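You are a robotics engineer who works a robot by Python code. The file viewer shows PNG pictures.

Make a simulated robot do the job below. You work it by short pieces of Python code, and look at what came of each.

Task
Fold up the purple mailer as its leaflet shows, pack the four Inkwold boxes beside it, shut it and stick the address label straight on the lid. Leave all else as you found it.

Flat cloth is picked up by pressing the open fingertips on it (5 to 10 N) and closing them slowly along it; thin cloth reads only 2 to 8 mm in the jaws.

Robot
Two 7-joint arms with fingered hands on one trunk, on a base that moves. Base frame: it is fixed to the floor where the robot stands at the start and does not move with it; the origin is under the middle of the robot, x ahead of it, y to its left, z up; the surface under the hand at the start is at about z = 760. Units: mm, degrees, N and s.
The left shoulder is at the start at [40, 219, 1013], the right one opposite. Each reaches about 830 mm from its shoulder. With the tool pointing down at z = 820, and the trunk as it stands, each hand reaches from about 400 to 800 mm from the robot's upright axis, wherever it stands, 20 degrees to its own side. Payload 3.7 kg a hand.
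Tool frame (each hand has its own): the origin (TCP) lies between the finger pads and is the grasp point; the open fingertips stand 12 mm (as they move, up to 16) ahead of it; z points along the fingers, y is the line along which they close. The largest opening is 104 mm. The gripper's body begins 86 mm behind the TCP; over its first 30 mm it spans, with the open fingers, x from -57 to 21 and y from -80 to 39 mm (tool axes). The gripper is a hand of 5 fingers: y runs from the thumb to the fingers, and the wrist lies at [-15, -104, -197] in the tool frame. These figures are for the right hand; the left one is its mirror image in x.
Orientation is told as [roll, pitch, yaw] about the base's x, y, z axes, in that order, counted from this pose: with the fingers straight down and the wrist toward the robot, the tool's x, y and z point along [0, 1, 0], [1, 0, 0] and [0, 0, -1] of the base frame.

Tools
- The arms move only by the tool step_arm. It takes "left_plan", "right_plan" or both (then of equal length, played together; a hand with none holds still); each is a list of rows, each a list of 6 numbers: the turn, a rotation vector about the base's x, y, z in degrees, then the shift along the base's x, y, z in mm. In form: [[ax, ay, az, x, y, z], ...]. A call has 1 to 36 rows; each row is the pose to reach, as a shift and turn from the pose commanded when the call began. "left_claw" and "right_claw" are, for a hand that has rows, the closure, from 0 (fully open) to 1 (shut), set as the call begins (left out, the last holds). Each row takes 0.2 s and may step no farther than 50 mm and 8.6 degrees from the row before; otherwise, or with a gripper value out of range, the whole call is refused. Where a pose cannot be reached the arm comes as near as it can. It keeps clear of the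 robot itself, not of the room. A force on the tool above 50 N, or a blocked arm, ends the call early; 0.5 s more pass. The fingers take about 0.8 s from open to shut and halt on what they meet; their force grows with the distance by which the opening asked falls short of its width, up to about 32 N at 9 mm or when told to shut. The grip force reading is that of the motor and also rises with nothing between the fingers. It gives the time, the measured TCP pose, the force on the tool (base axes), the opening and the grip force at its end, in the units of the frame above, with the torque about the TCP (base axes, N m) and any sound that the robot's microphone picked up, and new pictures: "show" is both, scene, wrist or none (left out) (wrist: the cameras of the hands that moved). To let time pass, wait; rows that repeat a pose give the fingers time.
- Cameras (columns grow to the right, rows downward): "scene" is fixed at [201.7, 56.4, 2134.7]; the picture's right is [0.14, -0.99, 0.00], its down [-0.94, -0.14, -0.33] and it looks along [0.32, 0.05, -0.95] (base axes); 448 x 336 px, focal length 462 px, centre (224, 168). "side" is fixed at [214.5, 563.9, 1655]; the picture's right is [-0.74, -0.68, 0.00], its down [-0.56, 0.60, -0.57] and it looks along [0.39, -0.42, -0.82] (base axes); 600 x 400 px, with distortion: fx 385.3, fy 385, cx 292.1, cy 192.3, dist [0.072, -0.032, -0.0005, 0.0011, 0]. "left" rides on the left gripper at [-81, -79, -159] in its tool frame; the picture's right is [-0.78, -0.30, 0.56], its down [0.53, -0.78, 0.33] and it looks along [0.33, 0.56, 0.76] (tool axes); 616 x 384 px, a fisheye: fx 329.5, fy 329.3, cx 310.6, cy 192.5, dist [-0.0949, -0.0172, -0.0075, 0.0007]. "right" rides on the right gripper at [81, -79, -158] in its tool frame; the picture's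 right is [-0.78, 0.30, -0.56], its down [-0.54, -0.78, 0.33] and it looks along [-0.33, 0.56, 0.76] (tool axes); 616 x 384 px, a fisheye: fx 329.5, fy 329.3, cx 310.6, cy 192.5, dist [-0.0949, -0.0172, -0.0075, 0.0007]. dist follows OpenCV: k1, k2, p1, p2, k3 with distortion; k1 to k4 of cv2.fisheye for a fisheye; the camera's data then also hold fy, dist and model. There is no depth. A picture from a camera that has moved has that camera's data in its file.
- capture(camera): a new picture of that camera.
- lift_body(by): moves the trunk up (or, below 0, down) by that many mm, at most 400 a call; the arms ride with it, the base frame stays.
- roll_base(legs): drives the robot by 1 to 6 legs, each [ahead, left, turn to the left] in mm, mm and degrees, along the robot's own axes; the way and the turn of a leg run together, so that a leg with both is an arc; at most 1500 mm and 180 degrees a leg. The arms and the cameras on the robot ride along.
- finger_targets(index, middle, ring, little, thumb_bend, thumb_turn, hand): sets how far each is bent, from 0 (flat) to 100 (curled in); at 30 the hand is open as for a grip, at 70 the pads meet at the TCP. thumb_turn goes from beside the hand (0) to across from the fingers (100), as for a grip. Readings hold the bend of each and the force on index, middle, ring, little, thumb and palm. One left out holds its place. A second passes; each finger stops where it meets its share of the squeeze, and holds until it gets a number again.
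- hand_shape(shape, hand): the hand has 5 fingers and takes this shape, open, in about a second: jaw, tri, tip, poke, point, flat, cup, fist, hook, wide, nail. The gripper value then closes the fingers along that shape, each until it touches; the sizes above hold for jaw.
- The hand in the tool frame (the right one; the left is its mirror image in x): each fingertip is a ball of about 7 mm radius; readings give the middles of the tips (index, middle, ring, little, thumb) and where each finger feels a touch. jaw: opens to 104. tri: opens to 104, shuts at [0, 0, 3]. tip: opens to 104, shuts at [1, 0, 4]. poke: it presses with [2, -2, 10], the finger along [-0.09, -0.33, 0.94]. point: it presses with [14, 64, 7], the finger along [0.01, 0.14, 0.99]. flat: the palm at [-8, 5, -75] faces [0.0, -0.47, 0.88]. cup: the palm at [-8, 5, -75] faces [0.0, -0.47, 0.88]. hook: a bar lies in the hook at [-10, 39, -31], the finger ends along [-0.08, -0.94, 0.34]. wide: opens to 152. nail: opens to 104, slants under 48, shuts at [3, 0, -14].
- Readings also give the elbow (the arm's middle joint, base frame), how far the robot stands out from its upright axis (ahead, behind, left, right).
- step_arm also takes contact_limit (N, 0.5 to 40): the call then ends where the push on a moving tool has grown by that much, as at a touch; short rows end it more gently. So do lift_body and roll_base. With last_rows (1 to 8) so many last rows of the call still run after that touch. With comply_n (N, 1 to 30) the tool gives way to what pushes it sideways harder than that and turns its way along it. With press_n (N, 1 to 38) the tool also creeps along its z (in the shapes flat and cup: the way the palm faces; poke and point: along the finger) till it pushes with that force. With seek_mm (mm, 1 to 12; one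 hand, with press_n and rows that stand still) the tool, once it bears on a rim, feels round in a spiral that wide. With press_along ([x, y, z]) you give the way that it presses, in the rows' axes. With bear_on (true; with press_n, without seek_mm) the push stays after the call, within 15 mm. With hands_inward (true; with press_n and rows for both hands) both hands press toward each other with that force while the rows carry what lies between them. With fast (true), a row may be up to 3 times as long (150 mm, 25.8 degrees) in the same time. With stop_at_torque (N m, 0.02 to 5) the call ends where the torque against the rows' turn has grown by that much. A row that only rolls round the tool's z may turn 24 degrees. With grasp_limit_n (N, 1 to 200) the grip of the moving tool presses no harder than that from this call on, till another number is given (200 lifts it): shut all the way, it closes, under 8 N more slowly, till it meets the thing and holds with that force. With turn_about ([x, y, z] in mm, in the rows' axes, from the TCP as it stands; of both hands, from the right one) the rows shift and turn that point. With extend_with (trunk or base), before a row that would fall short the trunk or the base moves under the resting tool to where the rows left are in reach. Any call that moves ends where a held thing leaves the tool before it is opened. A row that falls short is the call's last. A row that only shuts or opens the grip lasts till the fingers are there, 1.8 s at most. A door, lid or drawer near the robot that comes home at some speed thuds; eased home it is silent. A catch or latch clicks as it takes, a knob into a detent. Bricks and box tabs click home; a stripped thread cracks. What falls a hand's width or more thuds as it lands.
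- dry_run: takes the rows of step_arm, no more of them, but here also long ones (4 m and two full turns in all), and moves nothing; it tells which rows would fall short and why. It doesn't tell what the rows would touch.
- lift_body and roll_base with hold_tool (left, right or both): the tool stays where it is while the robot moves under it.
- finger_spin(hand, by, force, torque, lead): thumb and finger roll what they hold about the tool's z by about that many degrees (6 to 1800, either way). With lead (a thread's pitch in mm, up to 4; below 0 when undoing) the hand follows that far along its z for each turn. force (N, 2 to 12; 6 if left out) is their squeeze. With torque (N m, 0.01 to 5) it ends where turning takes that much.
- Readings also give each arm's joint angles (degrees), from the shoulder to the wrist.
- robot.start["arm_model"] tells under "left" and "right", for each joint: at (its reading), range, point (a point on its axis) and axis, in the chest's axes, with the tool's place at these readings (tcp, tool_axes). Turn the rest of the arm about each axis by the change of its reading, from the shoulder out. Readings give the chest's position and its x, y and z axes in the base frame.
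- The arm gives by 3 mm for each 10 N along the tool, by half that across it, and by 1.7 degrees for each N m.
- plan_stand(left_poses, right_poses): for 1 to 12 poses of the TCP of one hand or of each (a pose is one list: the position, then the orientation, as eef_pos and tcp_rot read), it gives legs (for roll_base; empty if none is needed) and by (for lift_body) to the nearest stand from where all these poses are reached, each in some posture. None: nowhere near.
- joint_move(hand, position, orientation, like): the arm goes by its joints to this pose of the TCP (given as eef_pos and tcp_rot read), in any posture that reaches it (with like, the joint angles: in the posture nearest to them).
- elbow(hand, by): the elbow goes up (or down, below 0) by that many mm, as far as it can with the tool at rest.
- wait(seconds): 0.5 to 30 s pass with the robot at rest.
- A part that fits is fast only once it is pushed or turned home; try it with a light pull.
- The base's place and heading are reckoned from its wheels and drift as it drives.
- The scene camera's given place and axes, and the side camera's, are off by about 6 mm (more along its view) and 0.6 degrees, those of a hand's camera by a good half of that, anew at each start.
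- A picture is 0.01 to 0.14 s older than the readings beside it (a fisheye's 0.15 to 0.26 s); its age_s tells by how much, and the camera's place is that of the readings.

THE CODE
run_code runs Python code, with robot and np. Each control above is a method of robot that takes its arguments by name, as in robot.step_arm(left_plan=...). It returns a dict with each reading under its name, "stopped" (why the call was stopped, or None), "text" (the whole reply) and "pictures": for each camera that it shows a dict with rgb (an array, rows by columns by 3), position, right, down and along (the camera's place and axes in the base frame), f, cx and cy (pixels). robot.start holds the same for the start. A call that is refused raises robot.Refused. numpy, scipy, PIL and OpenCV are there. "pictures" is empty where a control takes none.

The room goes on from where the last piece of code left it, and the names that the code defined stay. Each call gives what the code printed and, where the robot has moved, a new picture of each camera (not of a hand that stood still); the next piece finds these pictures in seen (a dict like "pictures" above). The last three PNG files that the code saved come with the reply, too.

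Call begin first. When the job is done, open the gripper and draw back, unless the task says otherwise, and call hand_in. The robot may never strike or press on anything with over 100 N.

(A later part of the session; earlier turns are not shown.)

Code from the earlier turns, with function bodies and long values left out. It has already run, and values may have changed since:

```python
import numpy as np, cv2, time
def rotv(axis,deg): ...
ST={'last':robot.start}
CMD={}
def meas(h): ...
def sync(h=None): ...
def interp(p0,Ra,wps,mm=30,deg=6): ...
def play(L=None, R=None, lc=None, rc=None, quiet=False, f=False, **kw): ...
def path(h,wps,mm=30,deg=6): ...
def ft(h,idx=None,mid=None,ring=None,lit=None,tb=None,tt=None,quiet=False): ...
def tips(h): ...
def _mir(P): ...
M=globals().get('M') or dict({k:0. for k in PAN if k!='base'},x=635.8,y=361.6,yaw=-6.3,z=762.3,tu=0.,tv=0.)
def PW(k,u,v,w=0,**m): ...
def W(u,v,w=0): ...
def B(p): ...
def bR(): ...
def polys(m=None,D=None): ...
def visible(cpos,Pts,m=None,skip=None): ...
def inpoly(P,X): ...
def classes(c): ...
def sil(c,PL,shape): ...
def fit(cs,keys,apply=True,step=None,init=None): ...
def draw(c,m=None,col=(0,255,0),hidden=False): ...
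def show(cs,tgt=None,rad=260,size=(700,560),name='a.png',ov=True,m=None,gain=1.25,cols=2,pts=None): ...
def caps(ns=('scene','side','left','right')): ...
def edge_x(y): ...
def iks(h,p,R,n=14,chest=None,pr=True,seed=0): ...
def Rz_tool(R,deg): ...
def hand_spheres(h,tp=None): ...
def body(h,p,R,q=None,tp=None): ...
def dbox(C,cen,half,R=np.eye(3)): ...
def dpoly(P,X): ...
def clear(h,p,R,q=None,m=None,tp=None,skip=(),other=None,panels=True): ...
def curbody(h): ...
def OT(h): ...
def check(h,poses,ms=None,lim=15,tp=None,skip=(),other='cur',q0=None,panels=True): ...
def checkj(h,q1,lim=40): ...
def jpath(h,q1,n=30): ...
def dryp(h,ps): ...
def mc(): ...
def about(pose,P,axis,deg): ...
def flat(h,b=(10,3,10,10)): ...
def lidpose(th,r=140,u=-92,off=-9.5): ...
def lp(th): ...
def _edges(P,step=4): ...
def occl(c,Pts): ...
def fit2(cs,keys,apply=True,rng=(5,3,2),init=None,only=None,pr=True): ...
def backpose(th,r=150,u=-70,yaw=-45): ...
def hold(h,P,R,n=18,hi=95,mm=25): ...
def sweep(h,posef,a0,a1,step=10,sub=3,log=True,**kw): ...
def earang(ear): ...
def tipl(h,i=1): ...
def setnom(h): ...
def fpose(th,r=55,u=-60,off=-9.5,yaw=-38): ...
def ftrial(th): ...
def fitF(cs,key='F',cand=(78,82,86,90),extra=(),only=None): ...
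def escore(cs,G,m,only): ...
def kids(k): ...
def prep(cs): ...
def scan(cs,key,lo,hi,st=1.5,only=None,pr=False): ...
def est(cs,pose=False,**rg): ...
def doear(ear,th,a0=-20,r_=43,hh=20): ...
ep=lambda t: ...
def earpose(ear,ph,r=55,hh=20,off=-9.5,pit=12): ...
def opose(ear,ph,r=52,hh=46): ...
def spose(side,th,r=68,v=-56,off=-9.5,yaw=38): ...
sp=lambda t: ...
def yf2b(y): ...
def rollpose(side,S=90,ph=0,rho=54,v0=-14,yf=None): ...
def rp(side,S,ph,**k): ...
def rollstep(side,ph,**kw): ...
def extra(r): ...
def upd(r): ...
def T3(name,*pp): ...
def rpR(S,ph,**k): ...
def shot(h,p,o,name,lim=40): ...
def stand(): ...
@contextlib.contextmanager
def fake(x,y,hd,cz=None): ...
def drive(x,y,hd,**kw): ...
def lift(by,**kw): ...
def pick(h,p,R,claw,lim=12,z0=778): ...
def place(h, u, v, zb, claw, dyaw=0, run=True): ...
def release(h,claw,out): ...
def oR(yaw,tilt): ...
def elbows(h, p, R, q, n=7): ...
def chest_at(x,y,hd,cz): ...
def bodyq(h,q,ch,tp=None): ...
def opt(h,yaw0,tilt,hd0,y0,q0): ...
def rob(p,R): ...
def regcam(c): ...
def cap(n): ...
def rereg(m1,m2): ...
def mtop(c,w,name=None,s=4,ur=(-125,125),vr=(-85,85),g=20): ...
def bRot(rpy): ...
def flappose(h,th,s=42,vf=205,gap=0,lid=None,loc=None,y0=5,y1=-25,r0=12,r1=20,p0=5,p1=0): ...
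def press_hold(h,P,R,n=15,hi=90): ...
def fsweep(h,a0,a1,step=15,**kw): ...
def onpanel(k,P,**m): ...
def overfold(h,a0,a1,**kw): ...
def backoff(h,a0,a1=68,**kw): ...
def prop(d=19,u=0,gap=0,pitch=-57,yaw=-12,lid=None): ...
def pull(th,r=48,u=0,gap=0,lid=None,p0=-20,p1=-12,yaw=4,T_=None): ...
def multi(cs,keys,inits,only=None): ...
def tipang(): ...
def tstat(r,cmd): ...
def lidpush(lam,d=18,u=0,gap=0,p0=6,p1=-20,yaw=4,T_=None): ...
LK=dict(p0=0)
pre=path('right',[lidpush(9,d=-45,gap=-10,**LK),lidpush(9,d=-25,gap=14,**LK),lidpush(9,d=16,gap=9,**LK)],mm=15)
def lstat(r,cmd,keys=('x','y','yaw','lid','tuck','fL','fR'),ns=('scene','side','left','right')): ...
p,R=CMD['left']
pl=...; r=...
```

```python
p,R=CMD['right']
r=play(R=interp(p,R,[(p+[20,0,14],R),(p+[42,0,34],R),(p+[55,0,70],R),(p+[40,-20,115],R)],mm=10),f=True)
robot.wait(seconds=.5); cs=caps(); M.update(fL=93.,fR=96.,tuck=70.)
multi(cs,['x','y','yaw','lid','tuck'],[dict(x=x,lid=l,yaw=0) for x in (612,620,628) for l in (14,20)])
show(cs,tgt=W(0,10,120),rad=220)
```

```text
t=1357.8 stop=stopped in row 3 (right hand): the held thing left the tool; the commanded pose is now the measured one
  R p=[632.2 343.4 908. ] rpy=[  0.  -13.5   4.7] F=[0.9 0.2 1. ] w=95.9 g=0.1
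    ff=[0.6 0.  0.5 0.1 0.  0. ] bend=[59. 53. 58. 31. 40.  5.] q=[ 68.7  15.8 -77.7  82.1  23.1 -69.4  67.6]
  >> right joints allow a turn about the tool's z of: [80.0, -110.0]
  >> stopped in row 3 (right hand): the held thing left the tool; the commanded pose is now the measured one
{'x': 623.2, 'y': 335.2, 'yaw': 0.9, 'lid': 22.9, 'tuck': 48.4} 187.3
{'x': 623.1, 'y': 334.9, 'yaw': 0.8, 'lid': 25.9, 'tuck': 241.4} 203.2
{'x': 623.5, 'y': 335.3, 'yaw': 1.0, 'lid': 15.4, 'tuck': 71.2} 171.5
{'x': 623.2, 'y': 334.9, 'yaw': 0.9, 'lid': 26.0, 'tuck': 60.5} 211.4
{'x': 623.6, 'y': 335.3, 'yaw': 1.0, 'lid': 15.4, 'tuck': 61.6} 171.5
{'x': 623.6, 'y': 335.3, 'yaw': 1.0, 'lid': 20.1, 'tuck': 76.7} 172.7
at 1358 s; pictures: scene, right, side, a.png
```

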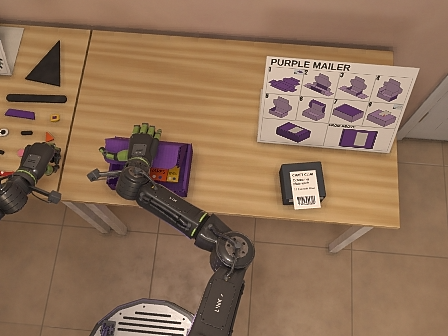

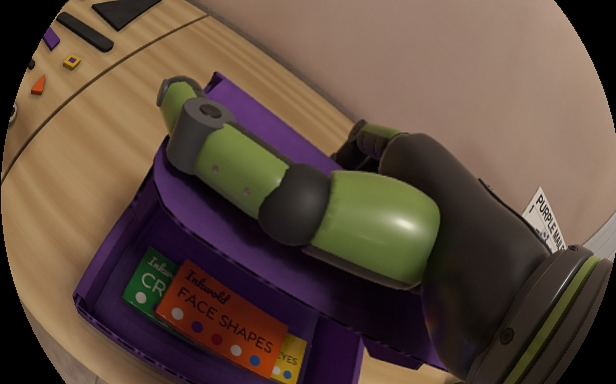

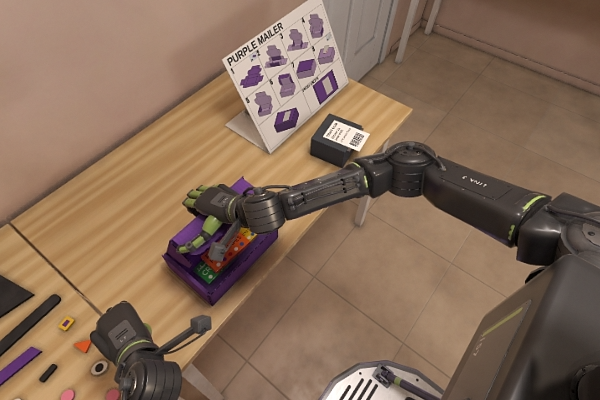

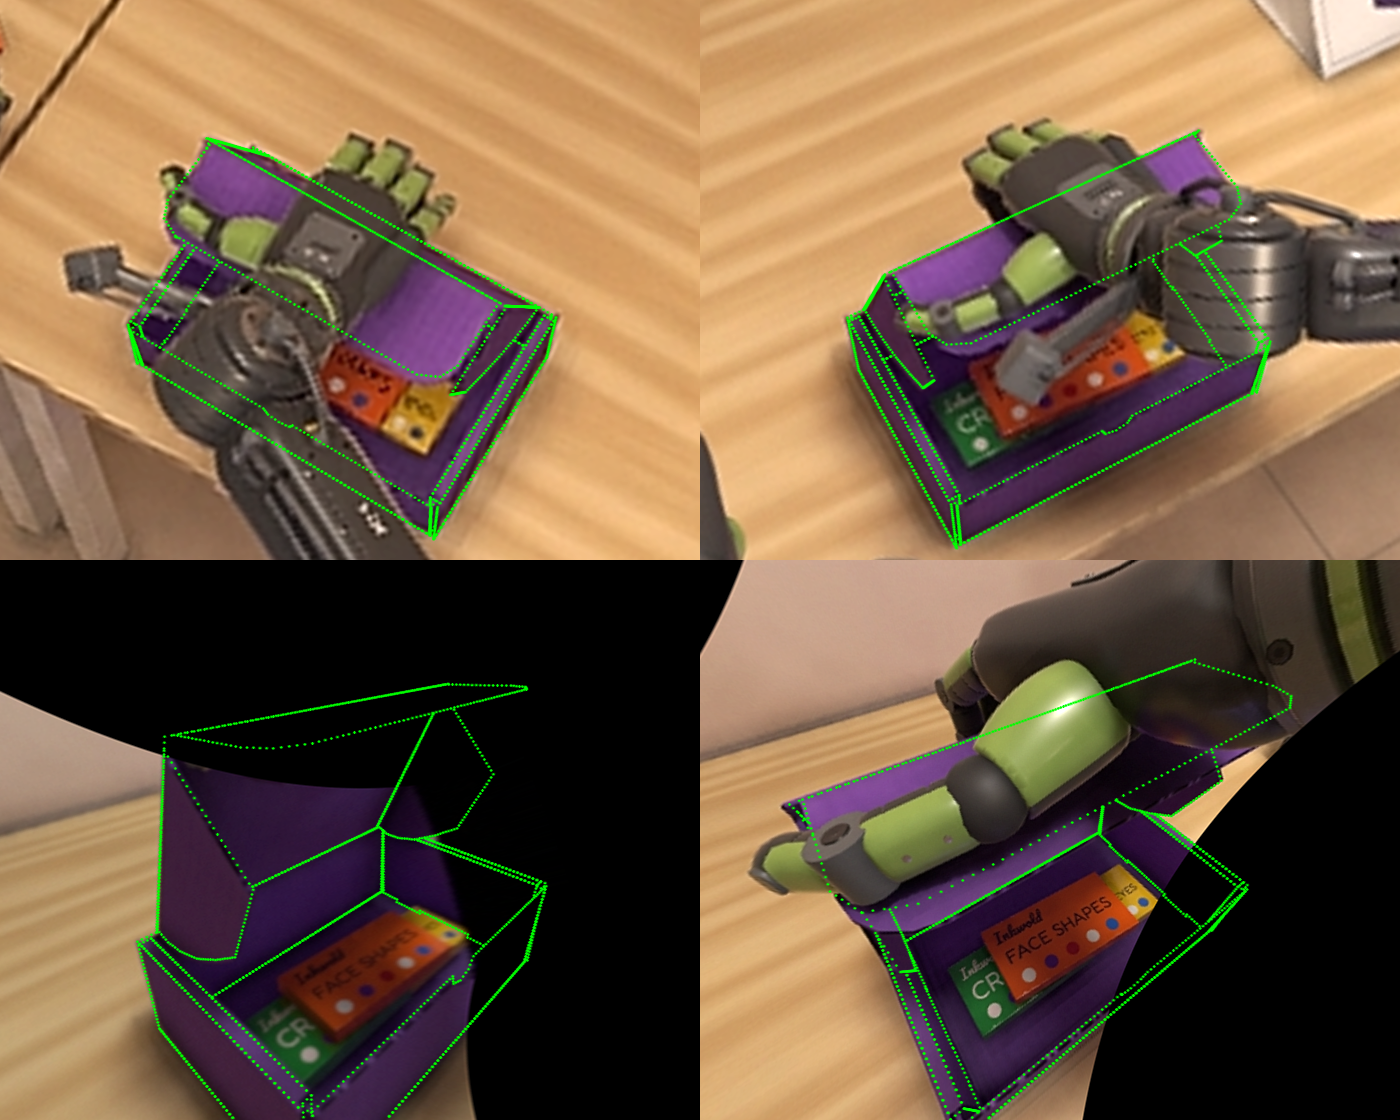

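```python
p,R=CMD['right']
r=play(R=interp(p,R,[(p+[25,0,22],R),(p+[40,0,55],R),(p+[30,-10,105],R),(p+[-40,-130,130],R)],mm=14),f=True)
if not r['stopped']:
    upd(robot.hand_shape(shape='flat',hand='right')); upd(robot.hand_shape(shape='flat',hand='right')); sync(); TR=np.array(ST['last']['right_fingertips']); print(TR)
cs=caps(); M.update(tuck=70.)
multi(cs,['x','y','yaw','lid','tuck','fL','fR'],[dict(lid=l) for l in (10,15,20)])
show(cs,tgt=W(0,10,120),rad=220)
```

```text
t=1363.0 stop=None
  R p=[ 592.4  212.1 1037.8] rpy=[  0.  -13.5   4.8] F=[ 0.5  0.6 -0.8] w=96.5 g=0.1
    ff=[0.  0.  0.  0.  0.1 0.1] bend=[59. 53. 58. 31. 40.  8.] q=[ 76.5  39.2 -66.9 105.8  40.5 -79.2  57.8]
  >> right joints allow a turn about the tool's z of: [140.0, -160.0]
[[ 11.2  93.9 -20.6]
 [-11.3 106.2 -19.7]
 [-33.3  95.2 -19.5]
 [-54.1  73.2 -34. ]
 [ 40.7  56.5 -47. ]]
{'x': 623.4, 'y': 335.4, 'yaw': 1.0, 'lid': 11.8, 'tuck': 76.9, 'fL': 97.0, 'fR': 91.6} 205.9
{'x': 623.3, 'y': 335.3, 'yaw': 0.9, 'lid': 16.5, 'tuck': 69.7, 'fL': 92.0, 'fR': 96.3} 275.1
{'x': 623.2, 'y': 335.2, 'yaw': 0.9, 'lid': 16.4, 'tuck': 94.2, 'fL': 92.1, 'fR': 96.4} 263.4
at 1365 s; pictures: scene, right, side, a.png
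```

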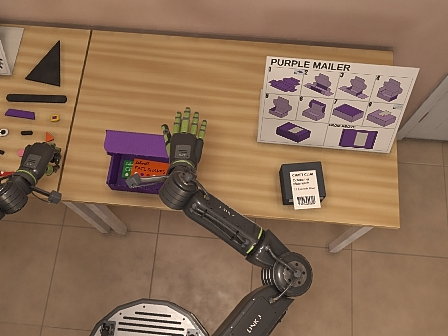

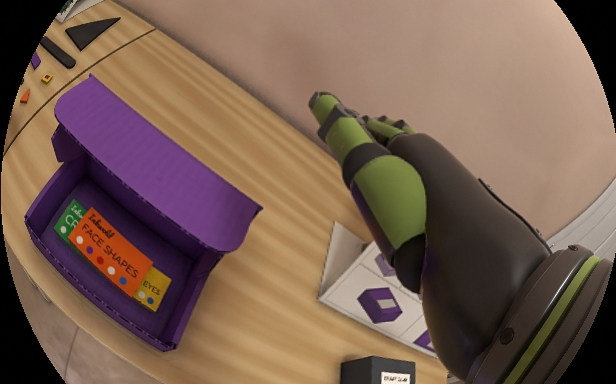

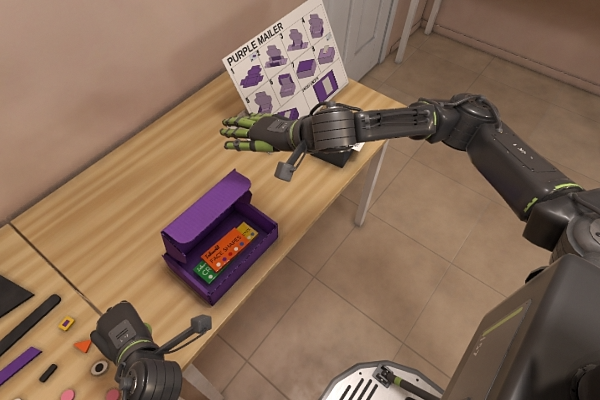

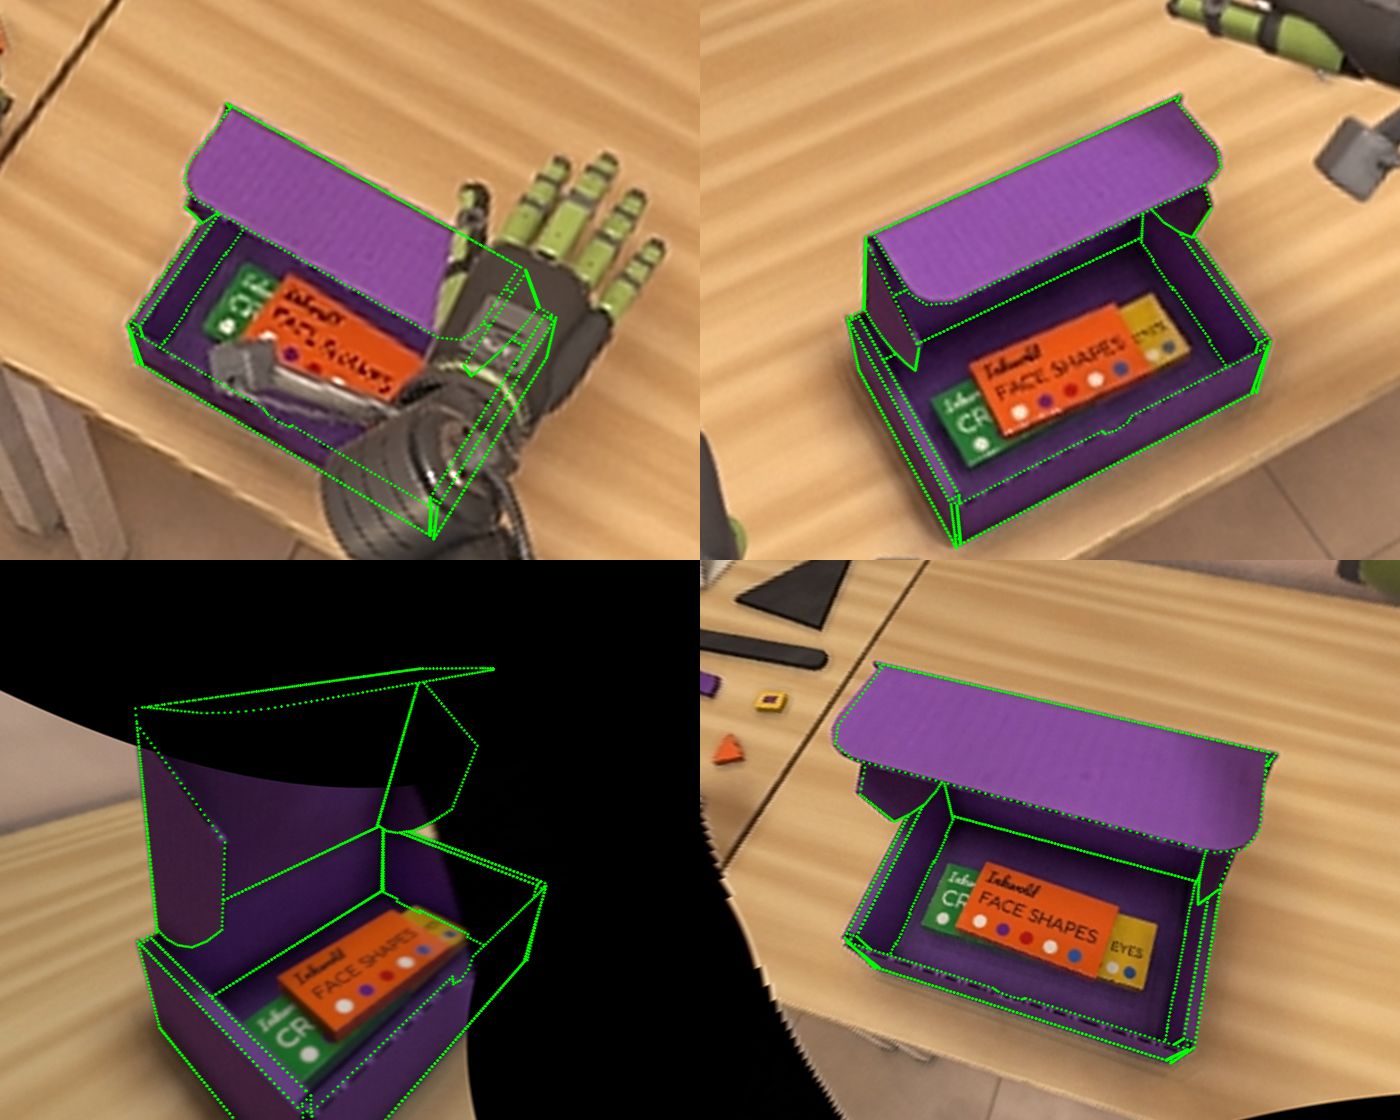

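```python
LOCF=np.array([-11,68.4,-30.])
def ridge(lam,gap=0,u=0,pitch=-23,yaw=3):
    R=bRot((0,pitch,yaw)); return PW('lid',u,293,-1.5,lid=lam)+[0,0,gap]-R@LOCF,R
pre=path('right',[ridge(16,gap=50),ridge(16,gap=12)],mm=20); q=check('right',pre,lim=30)
LA=np.arange(16,76,3.); check('right',[ridge(a) for a in LA],[dict(lid=a) for a in LA],lim=30,q0=q)
for a in (16,25,40,60): print(a,{k:'%.0f%s'%v for k,v in clear('right',*ridge(a),None,dict(lid=a)).items() if v[0]<25})
play(R=pre,quiet=True)
pl=path('left',[(W(-270,-40,170),bRot((0,-20,-8)))]); check('left',pl,lim=30); play(L=pl,quiet=True)
def lstat(r,cmd,keys=('x','y','yaw','lid'),ns=('scene','side','left','right'),lo=-14):
    cs=caps(ns); scan(cs,'lid',cmd+lo,cmd+5,only=['lid','fL','fR','tuck']); fit2(cs,list(keys),rng=(5,3,2),pr=False)
    print('cmd',cmd,{k:round(M[k],1) for k in keys},'FR',np.round(np.array(r['right_contact_force'])@bR(),1),r['right_finger forces'],'FL',np.round(np.array(r['left_contact_force'])@bR(),1),r['left_finger forces'])
    return cs
for a0,a1 in ((16,26),(26,36),(36,46)):
    r=play(R=interp(*CMD['right'],[ridge(a) for a in np.linspace(a0,a1,4)],mm=6),quiet=True); cs=lstat(r,a1)
    if np.linalg.norm(r['right_contact_force'])>9 or M['x']<612: break
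show(cs,tgt=W(0,10,100),rad=200,pts=tips('right'))
```

```text
right n=10 ikerr 0 (36, 'J6', 0) [ 67.  19. -79.  93.  11. -75.  75.] lid:12(tip3@9) tuck:-1(th@9)
right n=20 ikerr 0 (33, 'J6', 13) [ 53.  21. -88. 105.  -7. -81.  88.] lid:-0(tip3@19) tuck:-9(th@1)
16 {'lid': '1f2', 'tuck': '-9th'}
25 {'lid': '1f2', 'tuck': '-3th'}
40 {'lid': '1tip3', 'tuck': '1f2'}
60 {'lid': '0tip3', 'tuck': '1f2'}
left n=2 ikerr 0 (37, 'J4', 1) [ 56.  59. -64. 107.  31. -48.  52.] 
cmd 26 {'x': 623.1, 'y': 335.3, 'yaw': 1.1, 'lid': 24.8} FR [-0.2  1.   0.4] [0.3, 0.0, 0.5, 0.0, 0.1, 0.1] FL [-0.2 -0.9 -1. ] [0.0, 0.0, 0.0, 0.1, 0.0, 0.0]
cmd 36 {'x': 623.6, 'y': 335.0, 'yaw': 1.3, 'lid': 32.2} FR [0.2 0.8 2.5] [0.1, 0.0, 0.0, 1.9, 0.0, 0.0] FL [ 0.3  0.2 -0.5] [0.0, 0.1, 0.0, 0.0, 0.0, 0.0]
cmd 46 {'x': 623.2, 'y': 335.1, 'yaw': 1.2, 'lid': 43.0} FR [-0.3 -0.2  2.6] [0.0, 0.1, 0.0, 2.7, 0.1, 0.1] FL [-0.7 -0.2 -0.9] [0.1, 0.0, 0.0, 0.0, 0.0, 0.0]
at 1374 s; pictures: scene, right, left, side, a.png
```

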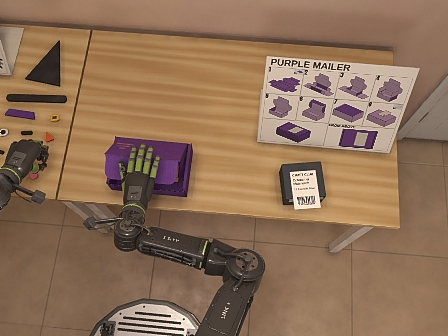

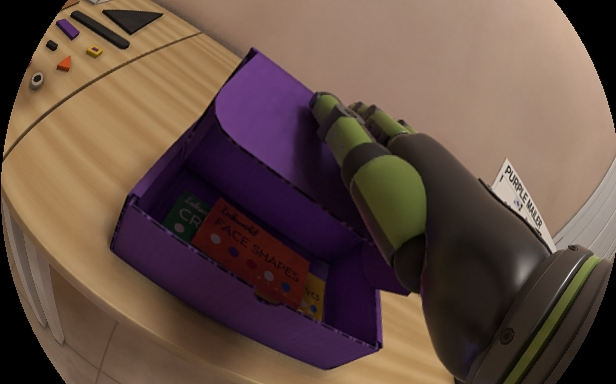

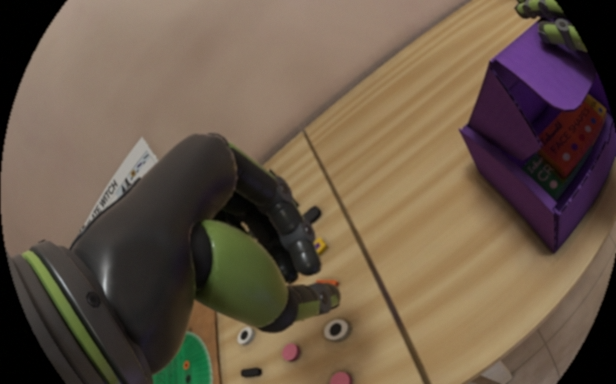

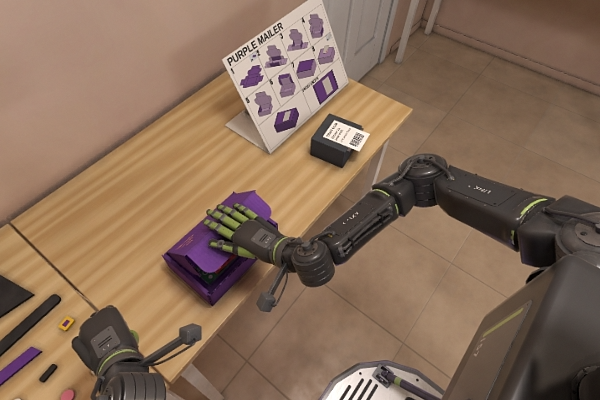

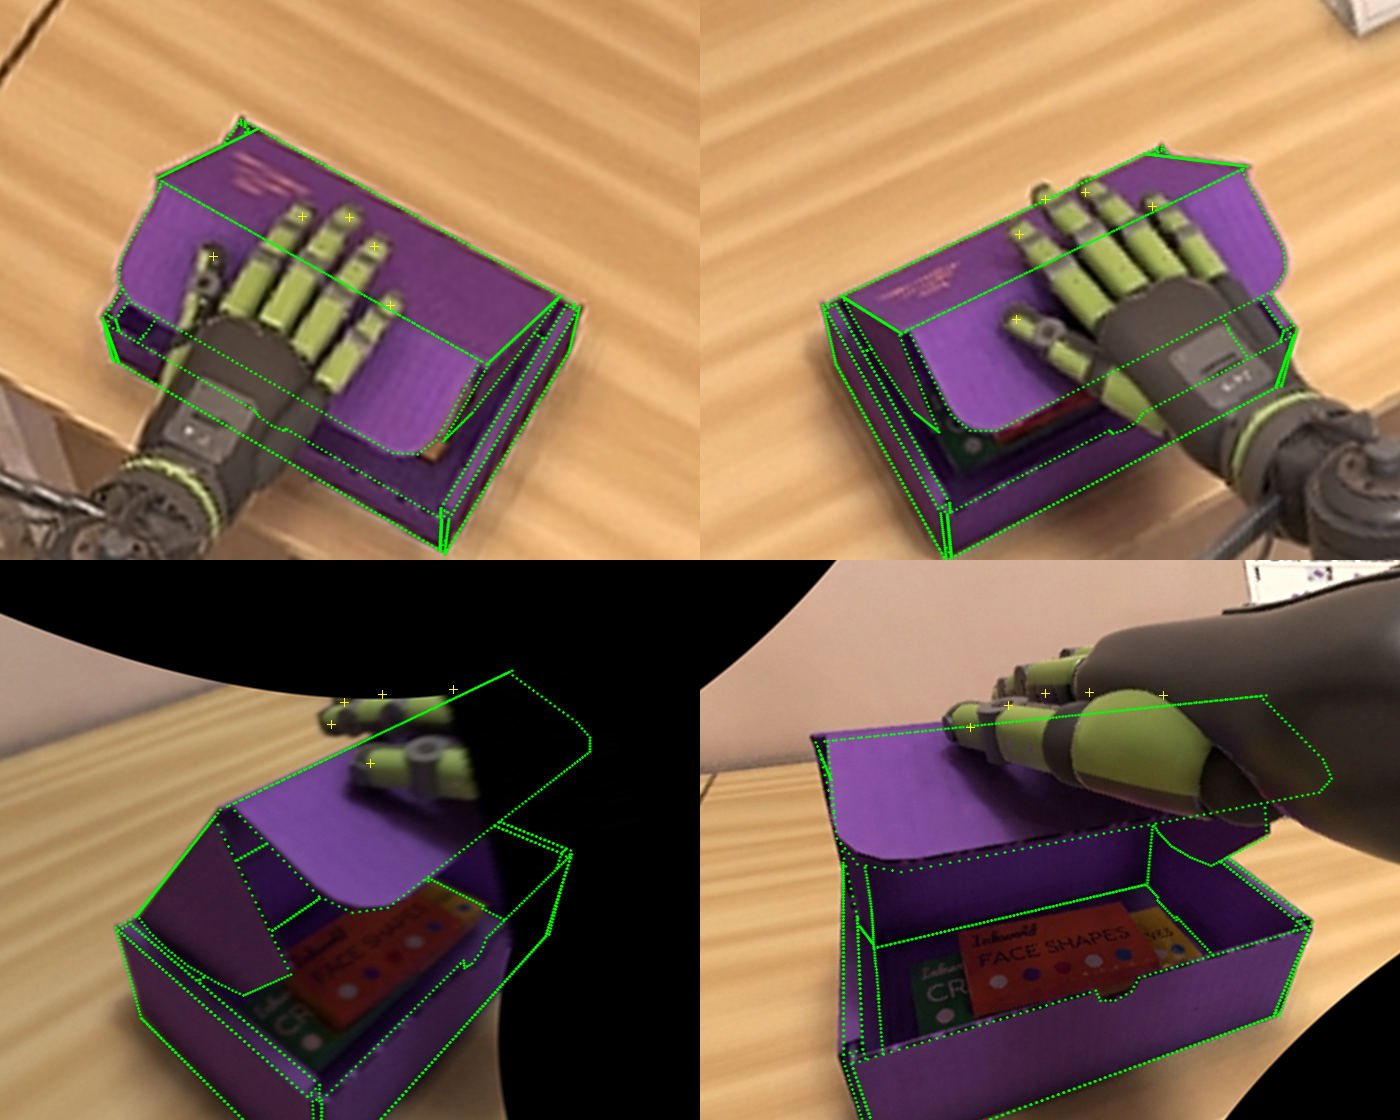

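```python
def ridge2(a):
    p,R=ridge(a); return p+bR()[:,1]*min(10,(a-46)*.5),R
for a0,a1 in ((46,56),(56,66),(66,76)):
    r=play(R=interp(*CMD['right'],[ridge2(a) for a in np.linspace(a0,a1,4)[1:]],mm=6),quiet=True); cs=lstat(r,a1)
    if np.linalg.norm(r['right_contact_force'])>6 or abs(M['x']-623)>8: break
show(cs,tgt=W(0,-20,70),rad=170,pts=tips('right'))
```

```text
cmd 56 {'x': 622.0, 'y': 335.2, 'yaw': 1.0, 'lid': 53.4} FR [-0.6  0.8  2.2] [0.1, 0.0, 0.0, 1.9, 0.0, 0.0] FL [ 1.2 -0.3  0.3] [0.0, 0.0, 0.0, 0.0, 0.1, 0.0]
cmd 66 {'x': 622.0, 'y': 334.9, 'yaw': 1.0, 'lid': 63.1} FR [ 0.5 -0.2  1.8] [0.0, 0.0, 0.1, 1.5, 0.0, 0.0] FL [0.  0.6 0.2] [0.0, 0.0, 0.1, 0.1, 0.1, 0.0]
cmd 76 {'x': 621.7, 'y': 335.2, 'yaw': 1.0, 'lid': 72.5} FR [ 0.3 -1.7  1.2] [0.0, 0.0, 0.1, 1.5, 0.0, 0.0] FL [-0.3  0.7 -0.8] [0.0, 0.0, 0.1, 0.0, 0.1, 0.0]
at 1379 s; pictures: scene, right, side, a.png
```

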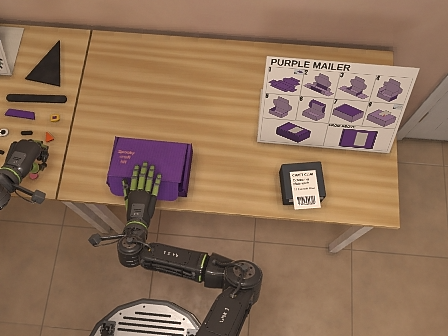

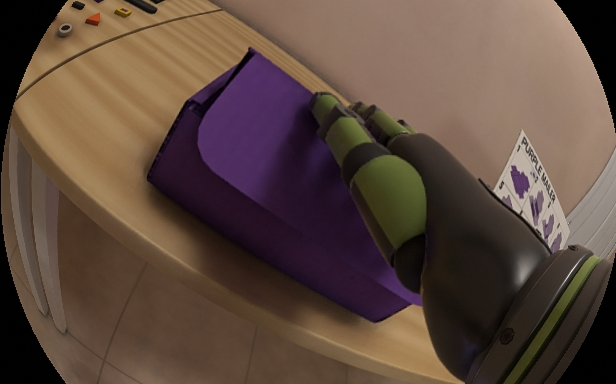

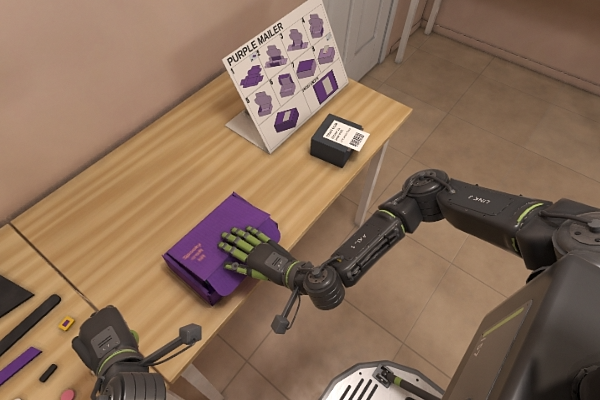

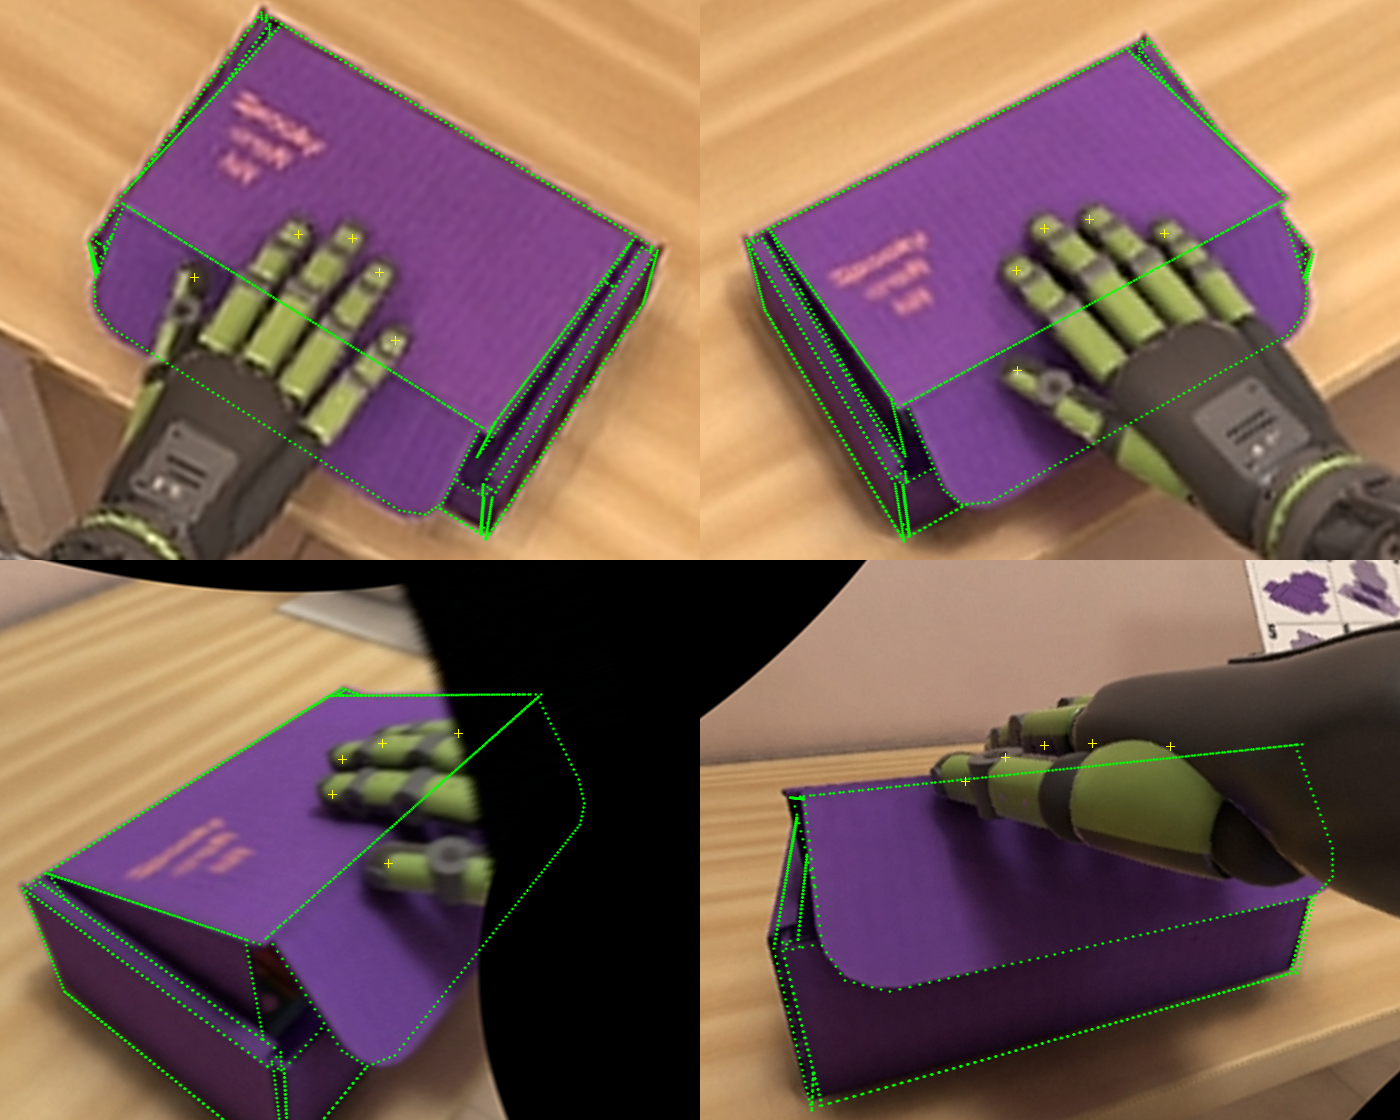

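```python
ps=[ridge2(a) for a in (68,60,52,46)]+[ridge(a) for a in (40,34)]+[ridge(30,gap=35)]
r=play(R=interp(*CMD['right'],ps,mm=10),quiet=True)
pr=path('right',[(W(150,-60,250),bRot((0,-15,5)))]); check('right',pr,[dict(lid=42)]*len(pr),lim=30); play(R=pr,quiet=True)
upd(robot.hand_shape(shape='jaw',hand='right')); upd(robot.hand_shape(shape='jaw',hand='right')); upd(robot.hand_shape(shape='jaw',hand='left')); sync()
r=ST['last']; TL=np.array(r['left_fingertips']); TR=np.array(r['right_fingertips']); print(TL,TR)
cs=caps(); multi(cs,['x','y','yaw','lid','tuck'],[dict(lid=l,tuck=68) for l in (36,42,48)])
show(cs,tgt=W(0,0,90),rad=200)
def back(gap=0,w=52,u=0,roll=-10,yaw=-88):
    R=rotv(bR()[:,0],roll)@bRot((0,0,yaw)); c=(TL[0]+TL[4])/2
    sh=((TL[[0,4]]-c)@R.T@bR()[:,1]).min()
    return W(u,77+7+gap-sh,w)-R@c,R
p,R=back(); print(R[:,2],np.round([B(p+R@t) for t in TL]))
for st in [(120,335,1.5,1100),(140,335,1.5,1100),(140,320,-5,1100)]:
    with fake(*st):
        pl=interp(*meas('left'),[(back(gap=25)[0]+[0,120,120],bRot((0,0,-60))),(back(gap=25)[0]+[0,0,50],R),back(gap=25),back()]); check('left',pl,lim=30,other=None); check('right',[meas('right')],lim=60,other=None)
```

```text
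right n=6 ikerr 0 (30, 'J4', 5) [ 73.  48. -69. 114.  38. -74.  60.] 
[[ -6.3  57.2   3.1]
 [ 11.1  57.4   4. ]
 [ 27.7  58.6   0. ]
 [ 42.8  54.7 -17.8]
 [ -0.1 -58.2   2. ]] [[  5.9  58.7   3.3]
 [ -9.8  59.5   3.5]
 [-26.8  59.7   0.3]
 [-43.5  57.6 -18.9]
 [ -0.4 -58.4   2.3]]
{'x': 623.4, 'y': 335.7, 'yaw': 1.0, 'lid': 37.4, 'tuck': 89.4} 174.2
{'x': 623.2, 'y': 335.7, 'yaw': 0.9, 'lid': 40.3, 'tuck': 83.5} 210.4
{'x': 623.1, 'y': 335.6, 'yaw': 0.9, 'lid': 48.3, 'tuck': 64.9} 247.4
[-0.2 -0.  -1. ] [[ 58.  84.  52.]
 [ 57. 101.  48.]
 [ 58. 118.  49.]
 [ 54. 136.  64.]
 [-58.  86.  52.]]
left n=18 ikerr 22 (6, 'J4', 17) [ 80.  -8. -62.   8.  97. -82. -75.] B:1(tip0@17) lid:1(th@17)
right n=1 ikerr 0 (30, 'J4', 0) [ 73.  48. -69. 114.  38. -74.  60.] lid:50(th@0) fR:50(th@0) tuck:54(th@0)
left n=18 ikerr 8 (6, 'J4', 16) [ 75.   2. -65.  32.  99. -80. -62.] B:1(tip0@17) lid:1(th@17)
right n=1 ikerr 0 (30, 'J4', 0) [ 73.  48. -69. 114.  38. -74.  60.] lid:56(tip4@0) fR:55(tip4@0)
left n=17 ikerr 0 (32, 'J6', 13) [ 71.  18. -66.  50. 101. -78. -55.] B:1(tip0@16) lid:1(th@16)
right n=1 ikerr 0 (30, 'J4', 0) [ 73.  48. -69. 114.  38. -74.  60.]
at 1388 s; pictures: scene, right, left, side, a.png
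```

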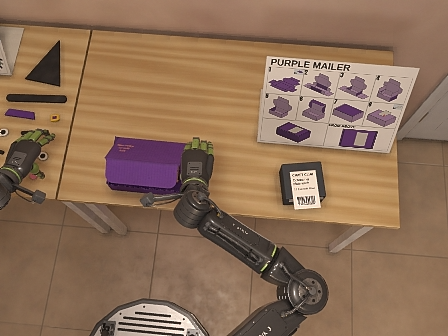

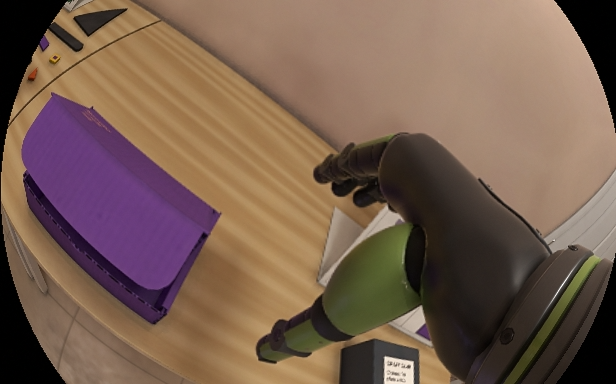

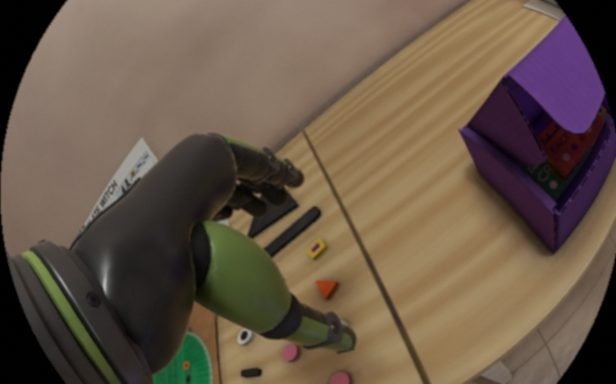

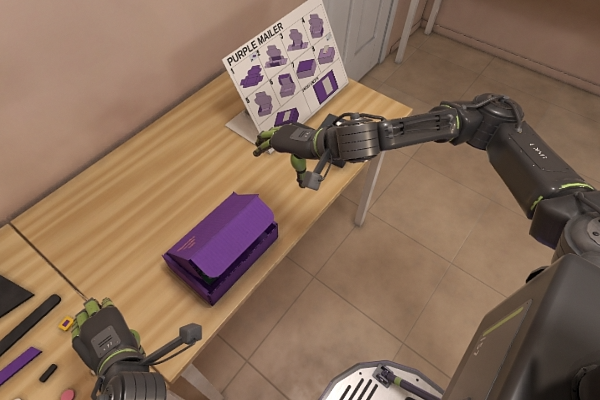

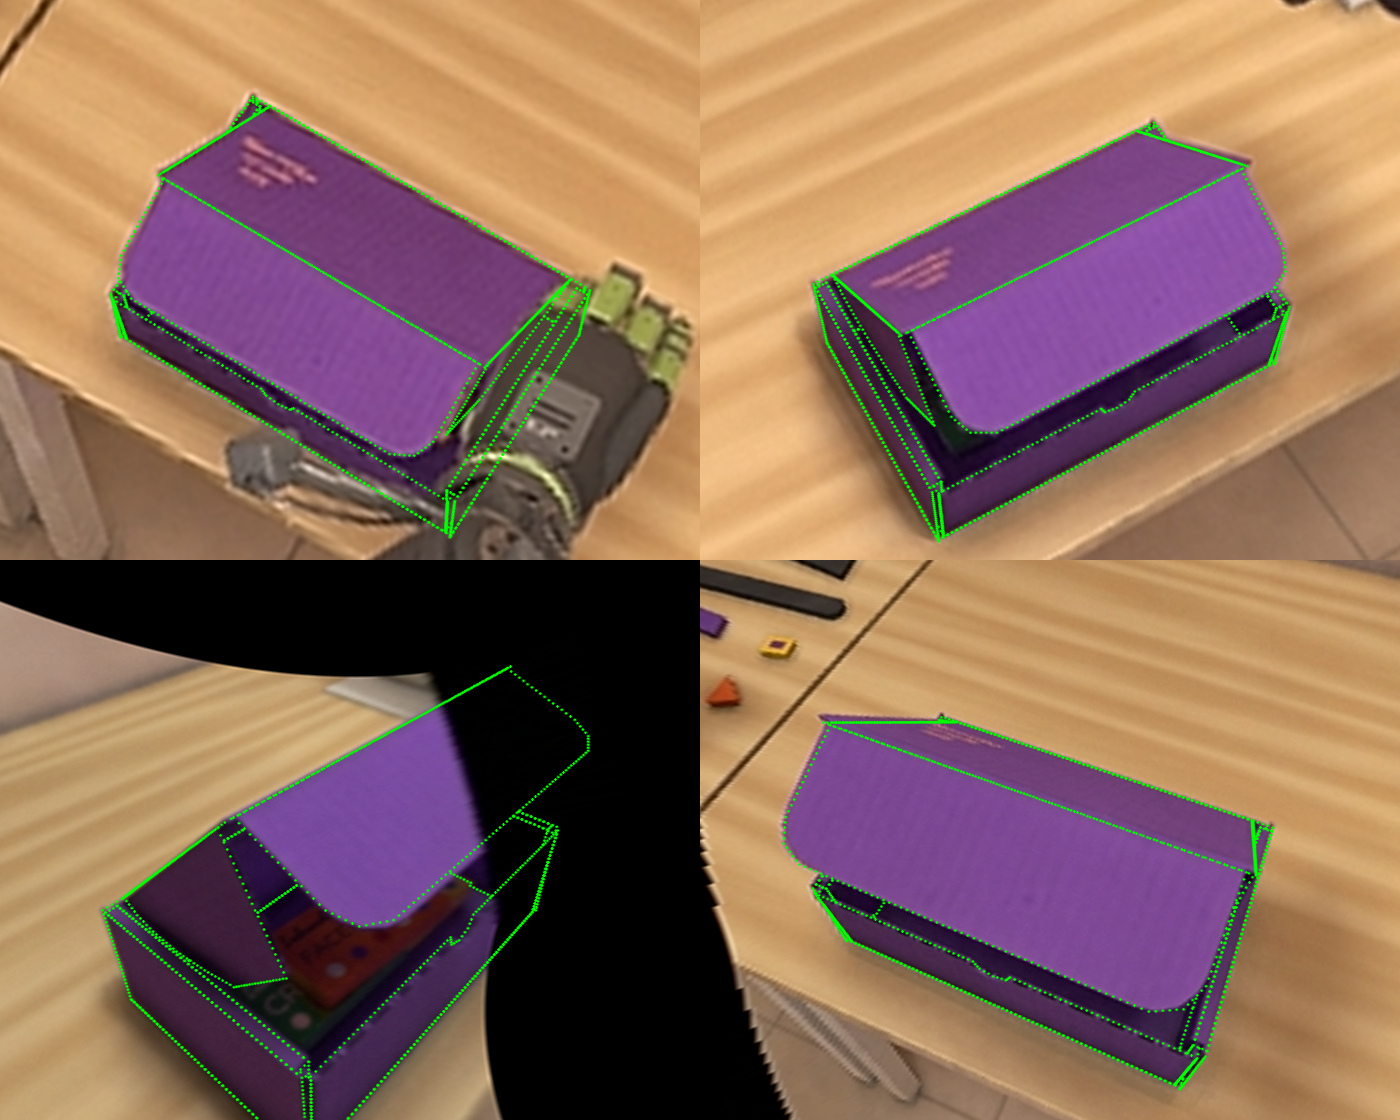

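```python
pr=path('right',[(W(200,-130,260),bRot((0,-10,5)))]); pl=path('left',[(W(-280,-110,260),bRot((0,-5,-10)))]); check('right',pr,lim=30); check('left',pl,lim=30); play(L=pl,R=pr,quiet=True)
lift(1105-ST['last']['chest position'][2])
r=drive(140,322,-7)
pr=path('right',[(W(190,-60,170),bRot((0,-10,0)))]); pl=path('left',[(W(-230,-10,170),bRot((0,-5,-15)))]); check('right',pr,lim=40); check('left',pl,lim=40); play(L=pl,R=pr,rc=0.5,quiet=True)
robot.wait(seconds=.5); cs=caps()
m1=fit2(cs[:2],['x','y','yaw'],apply=False); m2=fit2(cs[2:],['x','y','yaw'],apply=False,rng=(9,6,4,2))
show(cs,m=m2,tgt=W(0,0,90),rad=200)
```

```text
right n=3 ikerr 0 (18, 'J4', 2) [ 73.  61. -66. 126.  49. -77.  59.] 
left n=4 ikerr 0 (29, 'J4', 3) [ 71.  65. -60. 115.  62. -71.  38.] 
lift None [7.4, 337.7, 1106.8] [-343.0, 129.0]
t=1393.5 stop=None
  L p=[675.1 515.6 951.5] rpy=[ -0.1  -4.9 -18. ] F=[ 0.2 -0.6  0.3] w=103.0 g=0.1
  R p=[587.2  42.1 948.1] rpy=[-0.1 -9.9 -3.2] F=[ 0.1 -0.1 -0.5] w=101.4 g=0.1
[133.7 316.9  -7.2] [135.2, 317.9, 1107.1]
right n=4 ikerr 0 (12, 'J4', 3) [ 73.  45. -71. 132.  40. -88.  71.] 
left n=3 ikerr 0 (16, 'J4', 2) [ 67.  82. -63. 128.  62. -63.  44.] 
fit2 x=622.9 y=335.1 yaw=1.1 n 1562 med 0.26
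fit2 x=622.6 y=335.5 yaw=1.0 n 1238 med 0.90
at 1395 s; pictures: scene, right, left, side, a.png
```

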